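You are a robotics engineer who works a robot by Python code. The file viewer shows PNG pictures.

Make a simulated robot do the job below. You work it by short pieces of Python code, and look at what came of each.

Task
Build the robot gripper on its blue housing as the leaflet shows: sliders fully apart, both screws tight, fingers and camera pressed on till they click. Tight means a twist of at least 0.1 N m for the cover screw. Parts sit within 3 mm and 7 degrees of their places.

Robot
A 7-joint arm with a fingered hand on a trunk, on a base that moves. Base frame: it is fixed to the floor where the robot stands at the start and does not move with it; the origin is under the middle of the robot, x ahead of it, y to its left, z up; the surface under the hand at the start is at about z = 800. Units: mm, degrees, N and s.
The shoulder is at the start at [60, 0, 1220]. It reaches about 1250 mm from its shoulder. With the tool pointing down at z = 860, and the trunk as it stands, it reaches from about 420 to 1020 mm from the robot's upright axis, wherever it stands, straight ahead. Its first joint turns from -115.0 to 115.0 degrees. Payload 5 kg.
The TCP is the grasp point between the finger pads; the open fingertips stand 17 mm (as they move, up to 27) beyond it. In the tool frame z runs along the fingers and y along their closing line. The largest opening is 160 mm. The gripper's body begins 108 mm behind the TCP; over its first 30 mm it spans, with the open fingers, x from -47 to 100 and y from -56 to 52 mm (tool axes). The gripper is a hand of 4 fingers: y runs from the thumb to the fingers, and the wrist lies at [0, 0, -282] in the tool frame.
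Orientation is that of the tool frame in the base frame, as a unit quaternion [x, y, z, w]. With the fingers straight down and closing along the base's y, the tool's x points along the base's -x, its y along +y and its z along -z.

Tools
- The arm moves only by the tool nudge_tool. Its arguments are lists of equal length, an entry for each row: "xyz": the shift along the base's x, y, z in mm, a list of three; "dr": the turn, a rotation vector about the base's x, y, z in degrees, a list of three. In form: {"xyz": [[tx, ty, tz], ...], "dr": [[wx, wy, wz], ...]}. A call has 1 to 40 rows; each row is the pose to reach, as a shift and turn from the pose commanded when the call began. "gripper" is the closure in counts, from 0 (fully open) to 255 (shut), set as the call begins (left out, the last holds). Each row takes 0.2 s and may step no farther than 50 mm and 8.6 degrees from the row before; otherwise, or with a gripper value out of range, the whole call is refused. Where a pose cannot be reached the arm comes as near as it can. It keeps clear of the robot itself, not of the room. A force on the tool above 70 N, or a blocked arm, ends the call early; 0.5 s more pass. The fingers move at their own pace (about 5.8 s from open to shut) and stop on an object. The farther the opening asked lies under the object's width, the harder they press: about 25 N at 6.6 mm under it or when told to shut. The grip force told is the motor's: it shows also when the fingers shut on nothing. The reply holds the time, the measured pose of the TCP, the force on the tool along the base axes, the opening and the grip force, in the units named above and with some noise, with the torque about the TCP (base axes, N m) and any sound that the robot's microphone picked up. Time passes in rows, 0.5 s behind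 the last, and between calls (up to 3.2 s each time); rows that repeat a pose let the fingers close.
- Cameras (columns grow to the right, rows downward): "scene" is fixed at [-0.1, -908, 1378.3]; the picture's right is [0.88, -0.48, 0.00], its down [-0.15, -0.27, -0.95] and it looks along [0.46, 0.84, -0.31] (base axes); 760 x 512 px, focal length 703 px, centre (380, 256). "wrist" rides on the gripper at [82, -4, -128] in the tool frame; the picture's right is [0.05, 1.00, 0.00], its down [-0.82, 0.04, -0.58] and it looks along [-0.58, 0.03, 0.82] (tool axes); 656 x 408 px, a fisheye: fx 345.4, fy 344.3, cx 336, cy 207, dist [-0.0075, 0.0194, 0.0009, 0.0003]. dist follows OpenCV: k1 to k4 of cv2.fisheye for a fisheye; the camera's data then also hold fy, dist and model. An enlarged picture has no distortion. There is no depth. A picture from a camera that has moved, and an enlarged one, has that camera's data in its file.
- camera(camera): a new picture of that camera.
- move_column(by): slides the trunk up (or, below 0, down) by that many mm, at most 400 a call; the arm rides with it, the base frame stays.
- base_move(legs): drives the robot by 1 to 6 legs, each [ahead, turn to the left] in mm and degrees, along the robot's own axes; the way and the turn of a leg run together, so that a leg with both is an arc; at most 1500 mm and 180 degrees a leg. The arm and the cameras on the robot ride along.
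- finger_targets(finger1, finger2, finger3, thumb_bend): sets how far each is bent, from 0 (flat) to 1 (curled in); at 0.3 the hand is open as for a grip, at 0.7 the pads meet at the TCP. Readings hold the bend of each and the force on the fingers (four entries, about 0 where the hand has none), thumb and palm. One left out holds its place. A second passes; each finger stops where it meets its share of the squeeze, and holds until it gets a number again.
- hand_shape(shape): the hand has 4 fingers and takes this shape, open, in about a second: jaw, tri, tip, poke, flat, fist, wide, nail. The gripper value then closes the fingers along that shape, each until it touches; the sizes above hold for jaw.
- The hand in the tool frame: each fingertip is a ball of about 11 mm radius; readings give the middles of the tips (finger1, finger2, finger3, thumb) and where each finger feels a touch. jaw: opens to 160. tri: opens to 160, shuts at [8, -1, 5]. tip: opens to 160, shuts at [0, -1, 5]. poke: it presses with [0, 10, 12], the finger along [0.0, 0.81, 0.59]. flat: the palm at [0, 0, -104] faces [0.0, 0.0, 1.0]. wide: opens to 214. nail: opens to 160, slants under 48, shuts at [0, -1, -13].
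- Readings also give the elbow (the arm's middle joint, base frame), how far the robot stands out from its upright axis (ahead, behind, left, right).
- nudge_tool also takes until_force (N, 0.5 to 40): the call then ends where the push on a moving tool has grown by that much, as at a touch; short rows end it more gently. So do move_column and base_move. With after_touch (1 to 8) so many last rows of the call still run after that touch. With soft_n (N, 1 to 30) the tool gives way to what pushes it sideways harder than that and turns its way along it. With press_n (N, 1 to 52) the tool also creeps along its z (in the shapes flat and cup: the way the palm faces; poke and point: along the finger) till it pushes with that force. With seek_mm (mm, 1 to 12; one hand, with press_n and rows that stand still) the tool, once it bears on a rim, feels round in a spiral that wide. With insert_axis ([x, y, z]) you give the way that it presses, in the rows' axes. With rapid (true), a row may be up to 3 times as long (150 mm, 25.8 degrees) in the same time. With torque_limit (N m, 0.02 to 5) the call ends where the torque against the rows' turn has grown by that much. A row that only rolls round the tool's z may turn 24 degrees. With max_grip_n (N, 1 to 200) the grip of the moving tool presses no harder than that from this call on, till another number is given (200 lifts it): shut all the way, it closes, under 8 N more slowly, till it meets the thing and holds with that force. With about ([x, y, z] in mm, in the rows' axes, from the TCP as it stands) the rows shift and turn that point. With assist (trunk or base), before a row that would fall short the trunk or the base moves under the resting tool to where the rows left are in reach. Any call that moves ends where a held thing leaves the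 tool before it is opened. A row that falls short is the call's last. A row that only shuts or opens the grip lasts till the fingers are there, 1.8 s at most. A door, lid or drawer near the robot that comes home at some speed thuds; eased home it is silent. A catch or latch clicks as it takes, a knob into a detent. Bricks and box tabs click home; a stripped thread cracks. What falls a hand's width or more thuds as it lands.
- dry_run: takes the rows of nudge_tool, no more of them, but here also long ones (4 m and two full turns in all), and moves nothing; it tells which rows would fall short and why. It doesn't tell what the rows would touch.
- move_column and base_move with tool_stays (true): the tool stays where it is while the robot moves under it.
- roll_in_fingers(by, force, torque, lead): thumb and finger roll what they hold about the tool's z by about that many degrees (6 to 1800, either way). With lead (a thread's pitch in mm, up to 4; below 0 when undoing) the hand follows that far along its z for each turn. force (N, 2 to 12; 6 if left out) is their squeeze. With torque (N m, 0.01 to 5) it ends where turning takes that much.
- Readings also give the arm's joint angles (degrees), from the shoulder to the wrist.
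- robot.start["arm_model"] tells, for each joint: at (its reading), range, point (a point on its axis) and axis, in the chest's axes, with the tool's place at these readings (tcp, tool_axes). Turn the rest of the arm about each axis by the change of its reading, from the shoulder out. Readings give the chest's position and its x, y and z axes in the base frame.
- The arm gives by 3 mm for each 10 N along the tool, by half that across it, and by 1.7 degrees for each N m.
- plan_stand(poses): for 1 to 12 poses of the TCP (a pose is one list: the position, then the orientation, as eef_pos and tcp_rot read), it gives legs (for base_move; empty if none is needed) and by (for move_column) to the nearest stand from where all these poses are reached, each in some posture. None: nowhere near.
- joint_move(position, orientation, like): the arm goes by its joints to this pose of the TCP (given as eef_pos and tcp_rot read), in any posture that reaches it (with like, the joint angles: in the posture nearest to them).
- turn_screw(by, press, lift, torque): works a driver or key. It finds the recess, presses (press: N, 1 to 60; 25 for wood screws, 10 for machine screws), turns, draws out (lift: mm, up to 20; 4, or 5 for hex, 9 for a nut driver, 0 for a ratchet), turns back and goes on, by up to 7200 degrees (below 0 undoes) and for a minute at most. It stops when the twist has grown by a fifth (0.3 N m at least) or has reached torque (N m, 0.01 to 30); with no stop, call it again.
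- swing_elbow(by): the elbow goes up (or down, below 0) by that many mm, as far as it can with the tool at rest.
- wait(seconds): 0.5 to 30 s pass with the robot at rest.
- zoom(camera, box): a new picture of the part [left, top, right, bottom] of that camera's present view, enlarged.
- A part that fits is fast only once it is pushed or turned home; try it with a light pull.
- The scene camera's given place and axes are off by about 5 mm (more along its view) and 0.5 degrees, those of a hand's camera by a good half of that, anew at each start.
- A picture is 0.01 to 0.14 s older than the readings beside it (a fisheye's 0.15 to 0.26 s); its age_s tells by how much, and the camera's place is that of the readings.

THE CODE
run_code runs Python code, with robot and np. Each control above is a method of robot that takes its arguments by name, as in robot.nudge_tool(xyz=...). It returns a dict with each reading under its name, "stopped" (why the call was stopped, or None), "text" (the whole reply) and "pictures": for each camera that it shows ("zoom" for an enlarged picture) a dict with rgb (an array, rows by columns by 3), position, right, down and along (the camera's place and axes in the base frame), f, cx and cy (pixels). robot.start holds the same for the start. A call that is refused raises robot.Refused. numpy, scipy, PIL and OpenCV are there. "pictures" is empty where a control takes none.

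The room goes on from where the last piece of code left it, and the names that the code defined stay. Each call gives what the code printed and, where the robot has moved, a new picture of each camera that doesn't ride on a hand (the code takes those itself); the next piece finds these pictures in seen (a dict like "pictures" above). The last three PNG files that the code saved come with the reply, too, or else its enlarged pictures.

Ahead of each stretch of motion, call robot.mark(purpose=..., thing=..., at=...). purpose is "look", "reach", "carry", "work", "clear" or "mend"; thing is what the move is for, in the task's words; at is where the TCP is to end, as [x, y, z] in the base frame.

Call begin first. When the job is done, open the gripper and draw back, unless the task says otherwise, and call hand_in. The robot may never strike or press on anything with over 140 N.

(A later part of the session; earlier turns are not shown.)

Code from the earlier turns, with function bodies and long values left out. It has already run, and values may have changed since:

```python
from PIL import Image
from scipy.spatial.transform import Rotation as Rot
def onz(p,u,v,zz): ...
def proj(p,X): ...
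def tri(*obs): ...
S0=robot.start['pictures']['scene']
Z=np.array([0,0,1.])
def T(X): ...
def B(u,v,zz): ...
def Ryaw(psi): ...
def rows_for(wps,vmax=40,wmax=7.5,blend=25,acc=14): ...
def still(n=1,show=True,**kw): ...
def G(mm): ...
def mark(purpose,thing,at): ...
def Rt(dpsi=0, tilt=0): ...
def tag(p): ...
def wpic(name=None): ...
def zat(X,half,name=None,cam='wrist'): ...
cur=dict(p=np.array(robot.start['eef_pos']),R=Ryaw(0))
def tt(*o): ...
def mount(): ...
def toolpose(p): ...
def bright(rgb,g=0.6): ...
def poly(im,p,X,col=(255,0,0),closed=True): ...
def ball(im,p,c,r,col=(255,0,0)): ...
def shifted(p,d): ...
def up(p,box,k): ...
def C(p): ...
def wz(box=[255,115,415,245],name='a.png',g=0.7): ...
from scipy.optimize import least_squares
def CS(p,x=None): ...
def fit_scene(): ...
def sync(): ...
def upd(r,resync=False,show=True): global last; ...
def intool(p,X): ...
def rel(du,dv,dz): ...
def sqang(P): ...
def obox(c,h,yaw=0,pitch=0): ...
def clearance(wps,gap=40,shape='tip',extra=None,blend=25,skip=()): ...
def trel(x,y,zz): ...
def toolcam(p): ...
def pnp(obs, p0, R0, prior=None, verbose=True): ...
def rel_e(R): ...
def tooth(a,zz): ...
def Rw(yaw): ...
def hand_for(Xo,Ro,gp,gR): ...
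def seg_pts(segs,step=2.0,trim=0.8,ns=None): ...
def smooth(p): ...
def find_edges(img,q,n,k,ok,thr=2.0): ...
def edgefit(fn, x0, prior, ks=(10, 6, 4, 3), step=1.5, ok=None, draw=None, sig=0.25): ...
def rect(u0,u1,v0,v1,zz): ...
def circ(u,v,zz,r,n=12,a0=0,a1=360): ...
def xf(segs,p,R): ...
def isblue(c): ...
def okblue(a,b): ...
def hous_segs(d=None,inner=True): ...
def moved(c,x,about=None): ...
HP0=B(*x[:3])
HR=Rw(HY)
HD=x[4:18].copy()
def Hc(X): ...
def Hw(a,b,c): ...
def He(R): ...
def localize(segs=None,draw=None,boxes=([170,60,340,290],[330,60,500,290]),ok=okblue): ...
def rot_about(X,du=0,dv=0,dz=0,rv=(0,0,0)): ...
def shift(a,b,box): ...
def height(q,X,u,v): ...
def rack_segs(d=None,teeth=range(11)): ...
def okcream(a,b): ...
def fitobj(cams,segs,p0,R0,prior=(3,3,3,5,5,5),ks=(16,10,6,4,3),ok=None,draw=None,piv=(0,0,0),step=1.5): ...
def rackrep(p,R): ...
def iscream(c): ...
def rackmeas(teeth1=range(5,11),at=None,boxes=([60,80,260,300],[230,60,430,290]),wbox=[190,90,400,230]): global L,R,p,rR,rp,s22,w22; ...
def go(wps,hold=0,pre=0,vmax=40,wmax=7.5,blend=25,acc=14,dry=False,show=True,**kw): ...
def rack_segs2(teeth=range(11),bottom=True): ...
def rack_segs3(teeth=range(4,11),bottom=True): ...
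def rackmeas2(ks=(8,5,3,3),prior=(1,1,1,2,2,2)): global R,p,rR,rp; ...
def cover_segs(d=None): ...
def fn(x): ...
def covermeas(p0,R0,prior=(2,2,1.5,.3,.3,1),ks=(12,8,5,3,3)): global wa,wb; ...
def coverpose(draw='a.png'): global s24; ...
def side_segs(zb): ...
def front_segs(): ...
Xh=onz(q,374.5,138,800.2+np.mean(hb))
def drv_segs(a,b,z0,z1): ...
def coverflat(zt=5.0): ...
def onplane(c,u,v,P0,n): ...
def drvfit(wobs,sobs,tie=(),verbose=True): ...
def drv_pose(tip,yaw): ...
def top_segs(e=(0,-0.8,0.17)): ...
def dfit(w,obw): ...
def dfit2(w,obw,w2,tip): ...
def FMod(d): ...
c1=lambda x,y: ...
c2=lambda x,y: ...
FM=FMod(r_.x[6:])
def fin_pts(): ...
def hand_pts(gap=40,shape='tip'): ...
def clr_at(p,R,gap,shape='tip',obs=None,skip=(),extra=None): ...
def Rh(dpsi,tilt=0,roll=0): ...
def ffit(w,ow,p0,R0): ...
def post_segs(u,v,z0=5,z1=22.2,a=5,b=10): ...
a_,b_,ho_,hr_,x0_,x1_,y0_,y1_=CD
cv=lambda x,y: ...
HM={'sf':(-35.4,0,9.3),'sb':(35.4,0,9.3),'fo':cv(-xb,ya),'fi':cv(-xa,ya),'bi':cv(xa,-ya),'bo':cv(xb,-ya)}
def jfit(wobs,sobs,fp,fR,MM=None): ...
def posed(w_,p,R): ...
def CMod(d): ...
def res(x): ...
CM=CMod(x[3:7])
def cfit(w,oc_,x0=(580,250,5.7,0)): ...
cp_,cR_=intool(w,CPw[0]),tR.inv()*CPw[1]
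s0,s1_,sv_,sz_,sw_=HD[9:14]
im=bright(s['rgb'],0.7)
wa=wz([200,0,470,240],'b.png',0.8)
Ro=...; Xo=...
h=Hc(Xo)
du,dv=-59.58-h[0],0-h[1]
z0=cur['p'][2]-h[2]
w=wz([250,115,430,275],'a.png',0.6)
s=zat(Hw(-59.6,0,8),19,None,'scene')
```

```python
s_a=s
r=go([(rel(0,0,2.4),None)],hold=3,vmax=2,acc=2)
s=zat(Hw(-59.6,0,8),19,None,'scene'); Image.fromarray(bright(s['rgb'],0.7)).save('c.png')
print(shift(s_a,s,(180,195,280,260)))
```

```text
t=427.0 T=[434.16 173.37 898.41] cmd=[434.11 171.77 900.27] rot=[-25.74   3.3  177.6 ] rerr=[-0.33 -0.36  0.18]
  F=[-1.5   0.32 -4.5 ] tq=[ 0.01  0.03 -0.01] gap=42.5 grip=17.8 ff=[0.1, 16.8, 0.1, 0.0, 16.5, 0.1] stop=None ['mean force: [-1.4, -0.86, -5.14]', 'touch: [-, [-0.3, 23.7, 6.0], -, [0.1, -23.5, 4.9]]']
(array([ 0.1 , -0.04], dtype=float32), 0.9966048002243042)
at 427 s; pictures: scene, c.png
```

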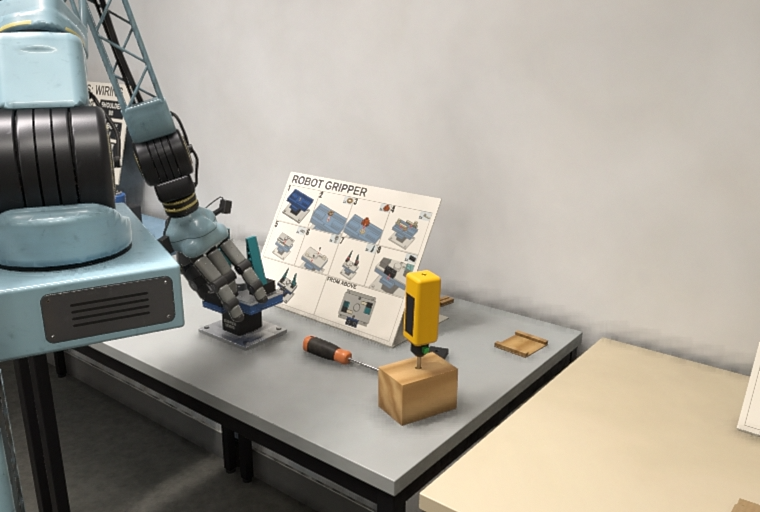

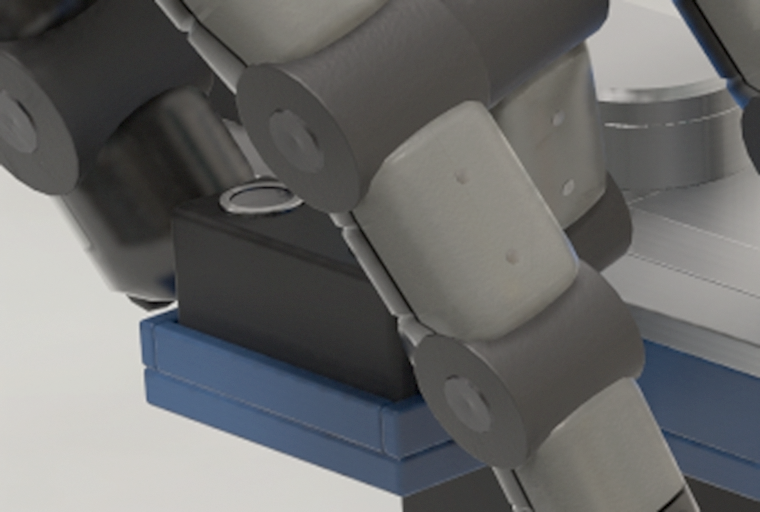

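```python
mark('clear','camera',rel(-2,0,185))
r=go([(rel(0,0,-2),None)],vmax=4,acc=4,show=False)
r=still(1,gripper=G(64),max_grip_n=200)
wps=[(rel(-5,0,120),None),(rel(-2,0,187),Rh(-180,-10,0))]
clearance(wps,gap=110,blend=30,skip=('table','sock'))
r=go(wps,blend=30,vmax=26,acc=7,hold=3,gripper=G(120))
wa=wz([220,0,460,200],'a.png',0.8)
s=zat(Hw(-10,0,45),52,'b.png','scene')
```

```text
t=429.2 T=[434.24 173.64 897.88] cmd=[434.11 171.77 898.27] rot=[-25.8    3.26 177.6 ] rerr=[-0.31 -0.4   0.19]
  F=[ 0.98  0.01 -0.7 ] tq=[-0.01  0.   -0.01] gap=64.0 grip=0.1 ff=[0.0, 0.0, 0.1, 0.1, 0.0, 0.0] stop=None ['mean force: [-0.26, -0.65, 0.39]']
  clr hous (np.float64(5.6), [434.0, 172.0, 904.0], [0.0, -68.0, 4.0])
  clr baseF (np.float64(14.9), [434.0, 172.0, 904.0], [0.0, -68.0, 4.0])
  clr bladeB_lo (np.float64(28.7), [434.0, 172.0, 904.0], [30.0, 85.0, -37.0])
  clr bladeB_mid (np.float64(31.8), [434.0, 172.0, 904.0], [30.0, 70.0, -61.0])
  clr bladeB_hi (np.float64(33.9), [434.0, 172.0, 904.0], [30.0, 70.0, -61.0])
t=432.4 T=[ 432.71  173.3  1083.85] cmd=[ 432.11  171.77 1085.27] rot=[-16.64   0.46 179.12] rerr=[-0.28 -0.61 -0.13]
  F=[-0.46  0.2  -0.1 ] tq=[0.   0.01 0.02] gap=119.4 grip=0.0 ff=[0.0, 0.0, 0.0, 0.0, 0.0, 0.0] stop=None ['mean force: [0.0, -0.07, 0.27]']
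at 432 s; pictures: scene, a.png, b.png
```

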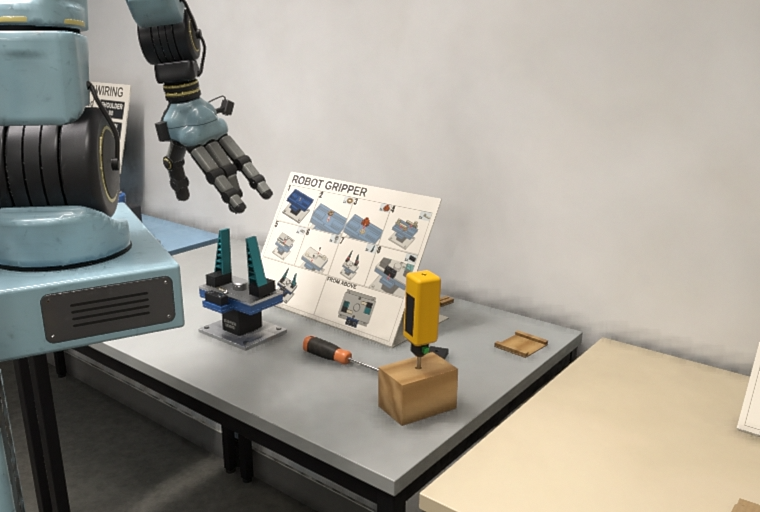

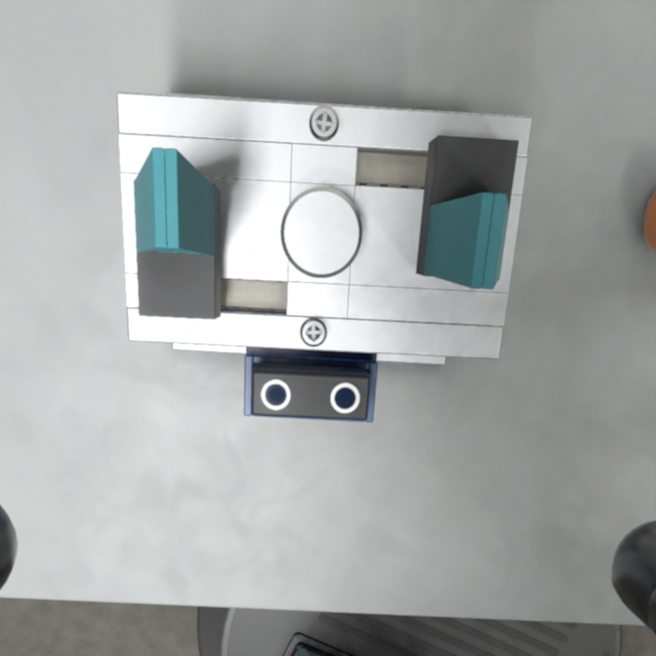

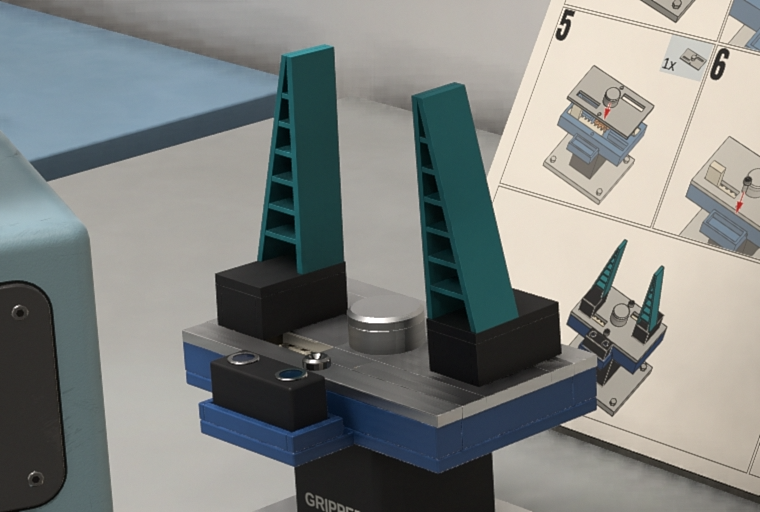

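```python
obh={'sf':(313.5,332),'sb':(324,122),'fo':(287,313),'fi':(288,282),'bi':(356,185),'bo':(358,148),'cFL':(129,340),'cFR':(498,358),'cBL':(118,94),tuple(cv(a_,-b_)):(531,119)}
tp,tR=toolpose(wa); tc=toolcam(wa)
pose=lambda x:(tp+B(*x[:3]),Rot.from_rotvec(np.radians(B(*x[3:6])))*tR)
def res(x):
    p,R=pose(x); return np.r_[np.ravel([proj(tc,R.inv().apply(Hw(*(HM[k] if isinstance(k,str) else k))-p))-np.array(v) for k,v in obh.items()]),x[:3]/2,x[3:]/0.3]
x=least_squares(res,np.zeros(6)).x; cw=posed(wa,*pose(x))
def rep(name,MM,ow_,os_,P0,R0):
    P,R=pnp([(cw,[MM[k] for k in ow_],list(ow_.values()),1),(CS(s),[MM[k] for k in os_],list(os_.values()),1)],P0,R0)
    print(name,Hc(P),'turn',np.degrees((R*R0.inv()).as_rotvec()))
rep('front finger',FM,{'So1':(140,314),'Si1':(214,319),'Si0':(221,316),'TBi':(177,150),'TBo':(152,148),'TSi':(179,250)},{'So1':(217,275),'Bi1':(346,262),'TBi':(333,46),'TSo':(281,54),'Bi0':(347,315)},Hw(-23.2,52.2,6),Rw(-0.26))
rep('back finger',FM,{'So1':(518,141),'Si1':(438,136),'Bi0':(417,273),'TSo':(507,194),'TBo':(493,289)},{'Bo0':(479,385),'So0':(559,357),'So1':(559,302),'TBi':(412,95),'TSo':(465,85),'Bi0':(430,370)},Hw(23.2,-52.2,6),Rw(179.74))
rep('camera',CM,{'l1':(275.5,394.5),'l2':(345,398),'D1':(253,414),'C1':(366,419)},{'l1':(243,358),'l2':(291,375),'D1':(210,361)},Hw(-59.6,0,-12.5),Rw(179.74))
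sn=robot.camera(camera='scene')['pictures']['scene']
Image.fromarray(np.hstack([S0['rgb'][250:440,280:580],sn['rgb'][250:440,280:580]])).resize((1500,475),Image.BICUBIC).save('a.png')
_=zat(Xh+70*Z,70,'b.png','scene')
```

```text
rms 1.01 sd [0.18 0.24 0.2  0.2  0.11 0.45]
front finger [-22.56  50.86   5.87] turn [-0.6   0.78 -0.5 ]
  rms 1.21 sd [0.15 0.23 0.17 0.16 0.11 0.34]
back finger [ 22.97 -52.64   6.17] turn [ 0.51 -1.13 -0.12]
  rms 0.53 sd [1.39 0.89 0.43 2.24 3.42 0.52]
camera [-56.24   0.67 -12.02] turn [ 3.97 -6.18  0.01]
at 432 s; pictures: a.png, b.png
```

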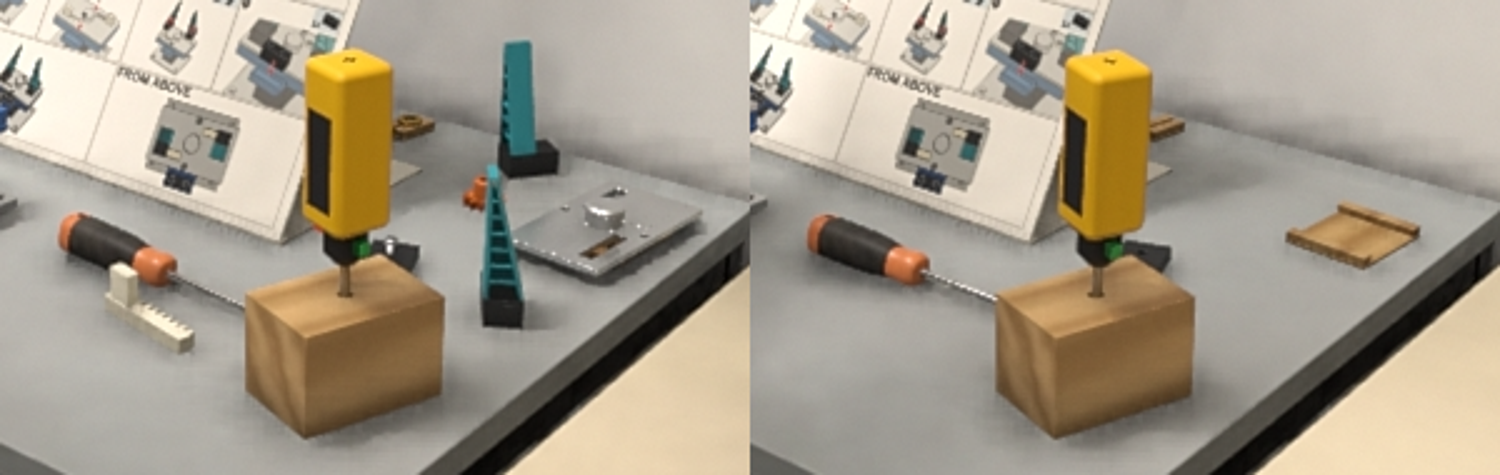

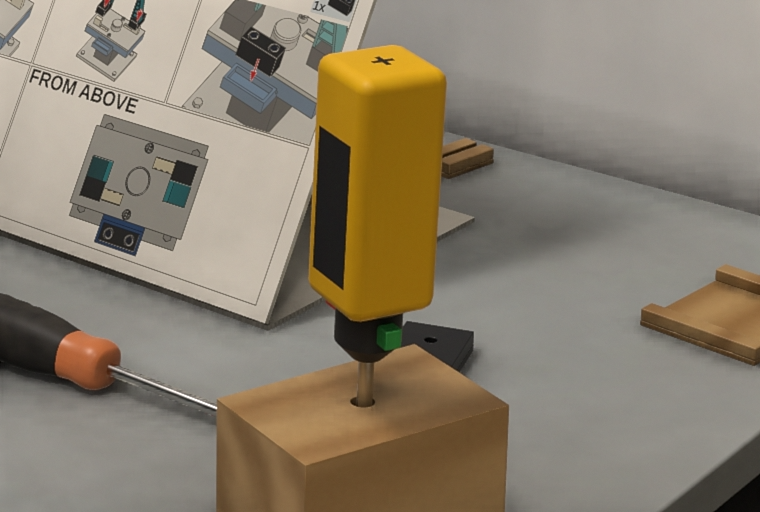

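```python
s=zat(Hw(-59.6,0,0),17,None,'scene'); im=np.array(Image.fromarray(bright(s['rgb'],0.6)))
P0,R0=Hw(-59.6,0,-12.4),Rw(179.74)
for ks in (('A1','B1','C1','D1'),('D0','D1'),('C0','C1'),('B0','B1')): poly(im,CS(s),P0+R0.apply([CM[k] for k in ks]),(0,255,0),True)
Image.fromarray(im).resize((1520,1024),Image.BICUBIC).save('a.png')
print(proj(cw,P0+R0.apply([CM['l1'],CM['l2']])))
```

```text
[[276.61 394.72]
 [345.31 398.27]]
at 432 s; pictures: a.png
```

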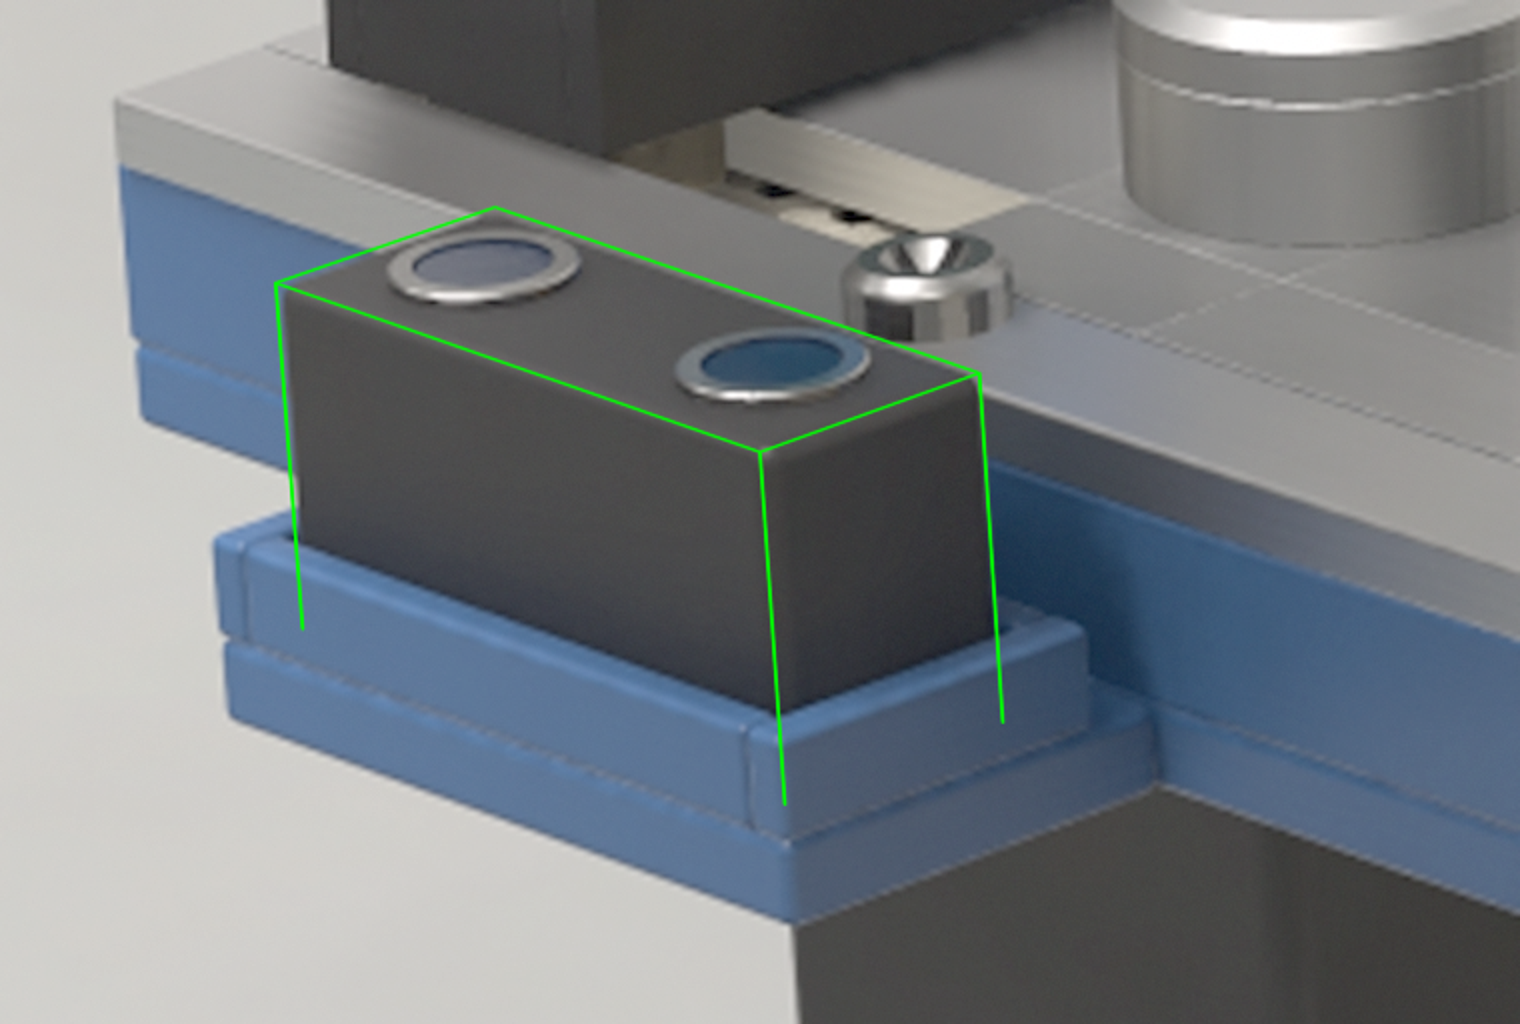

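Request:
hand_in()

```text
Handed in.
```

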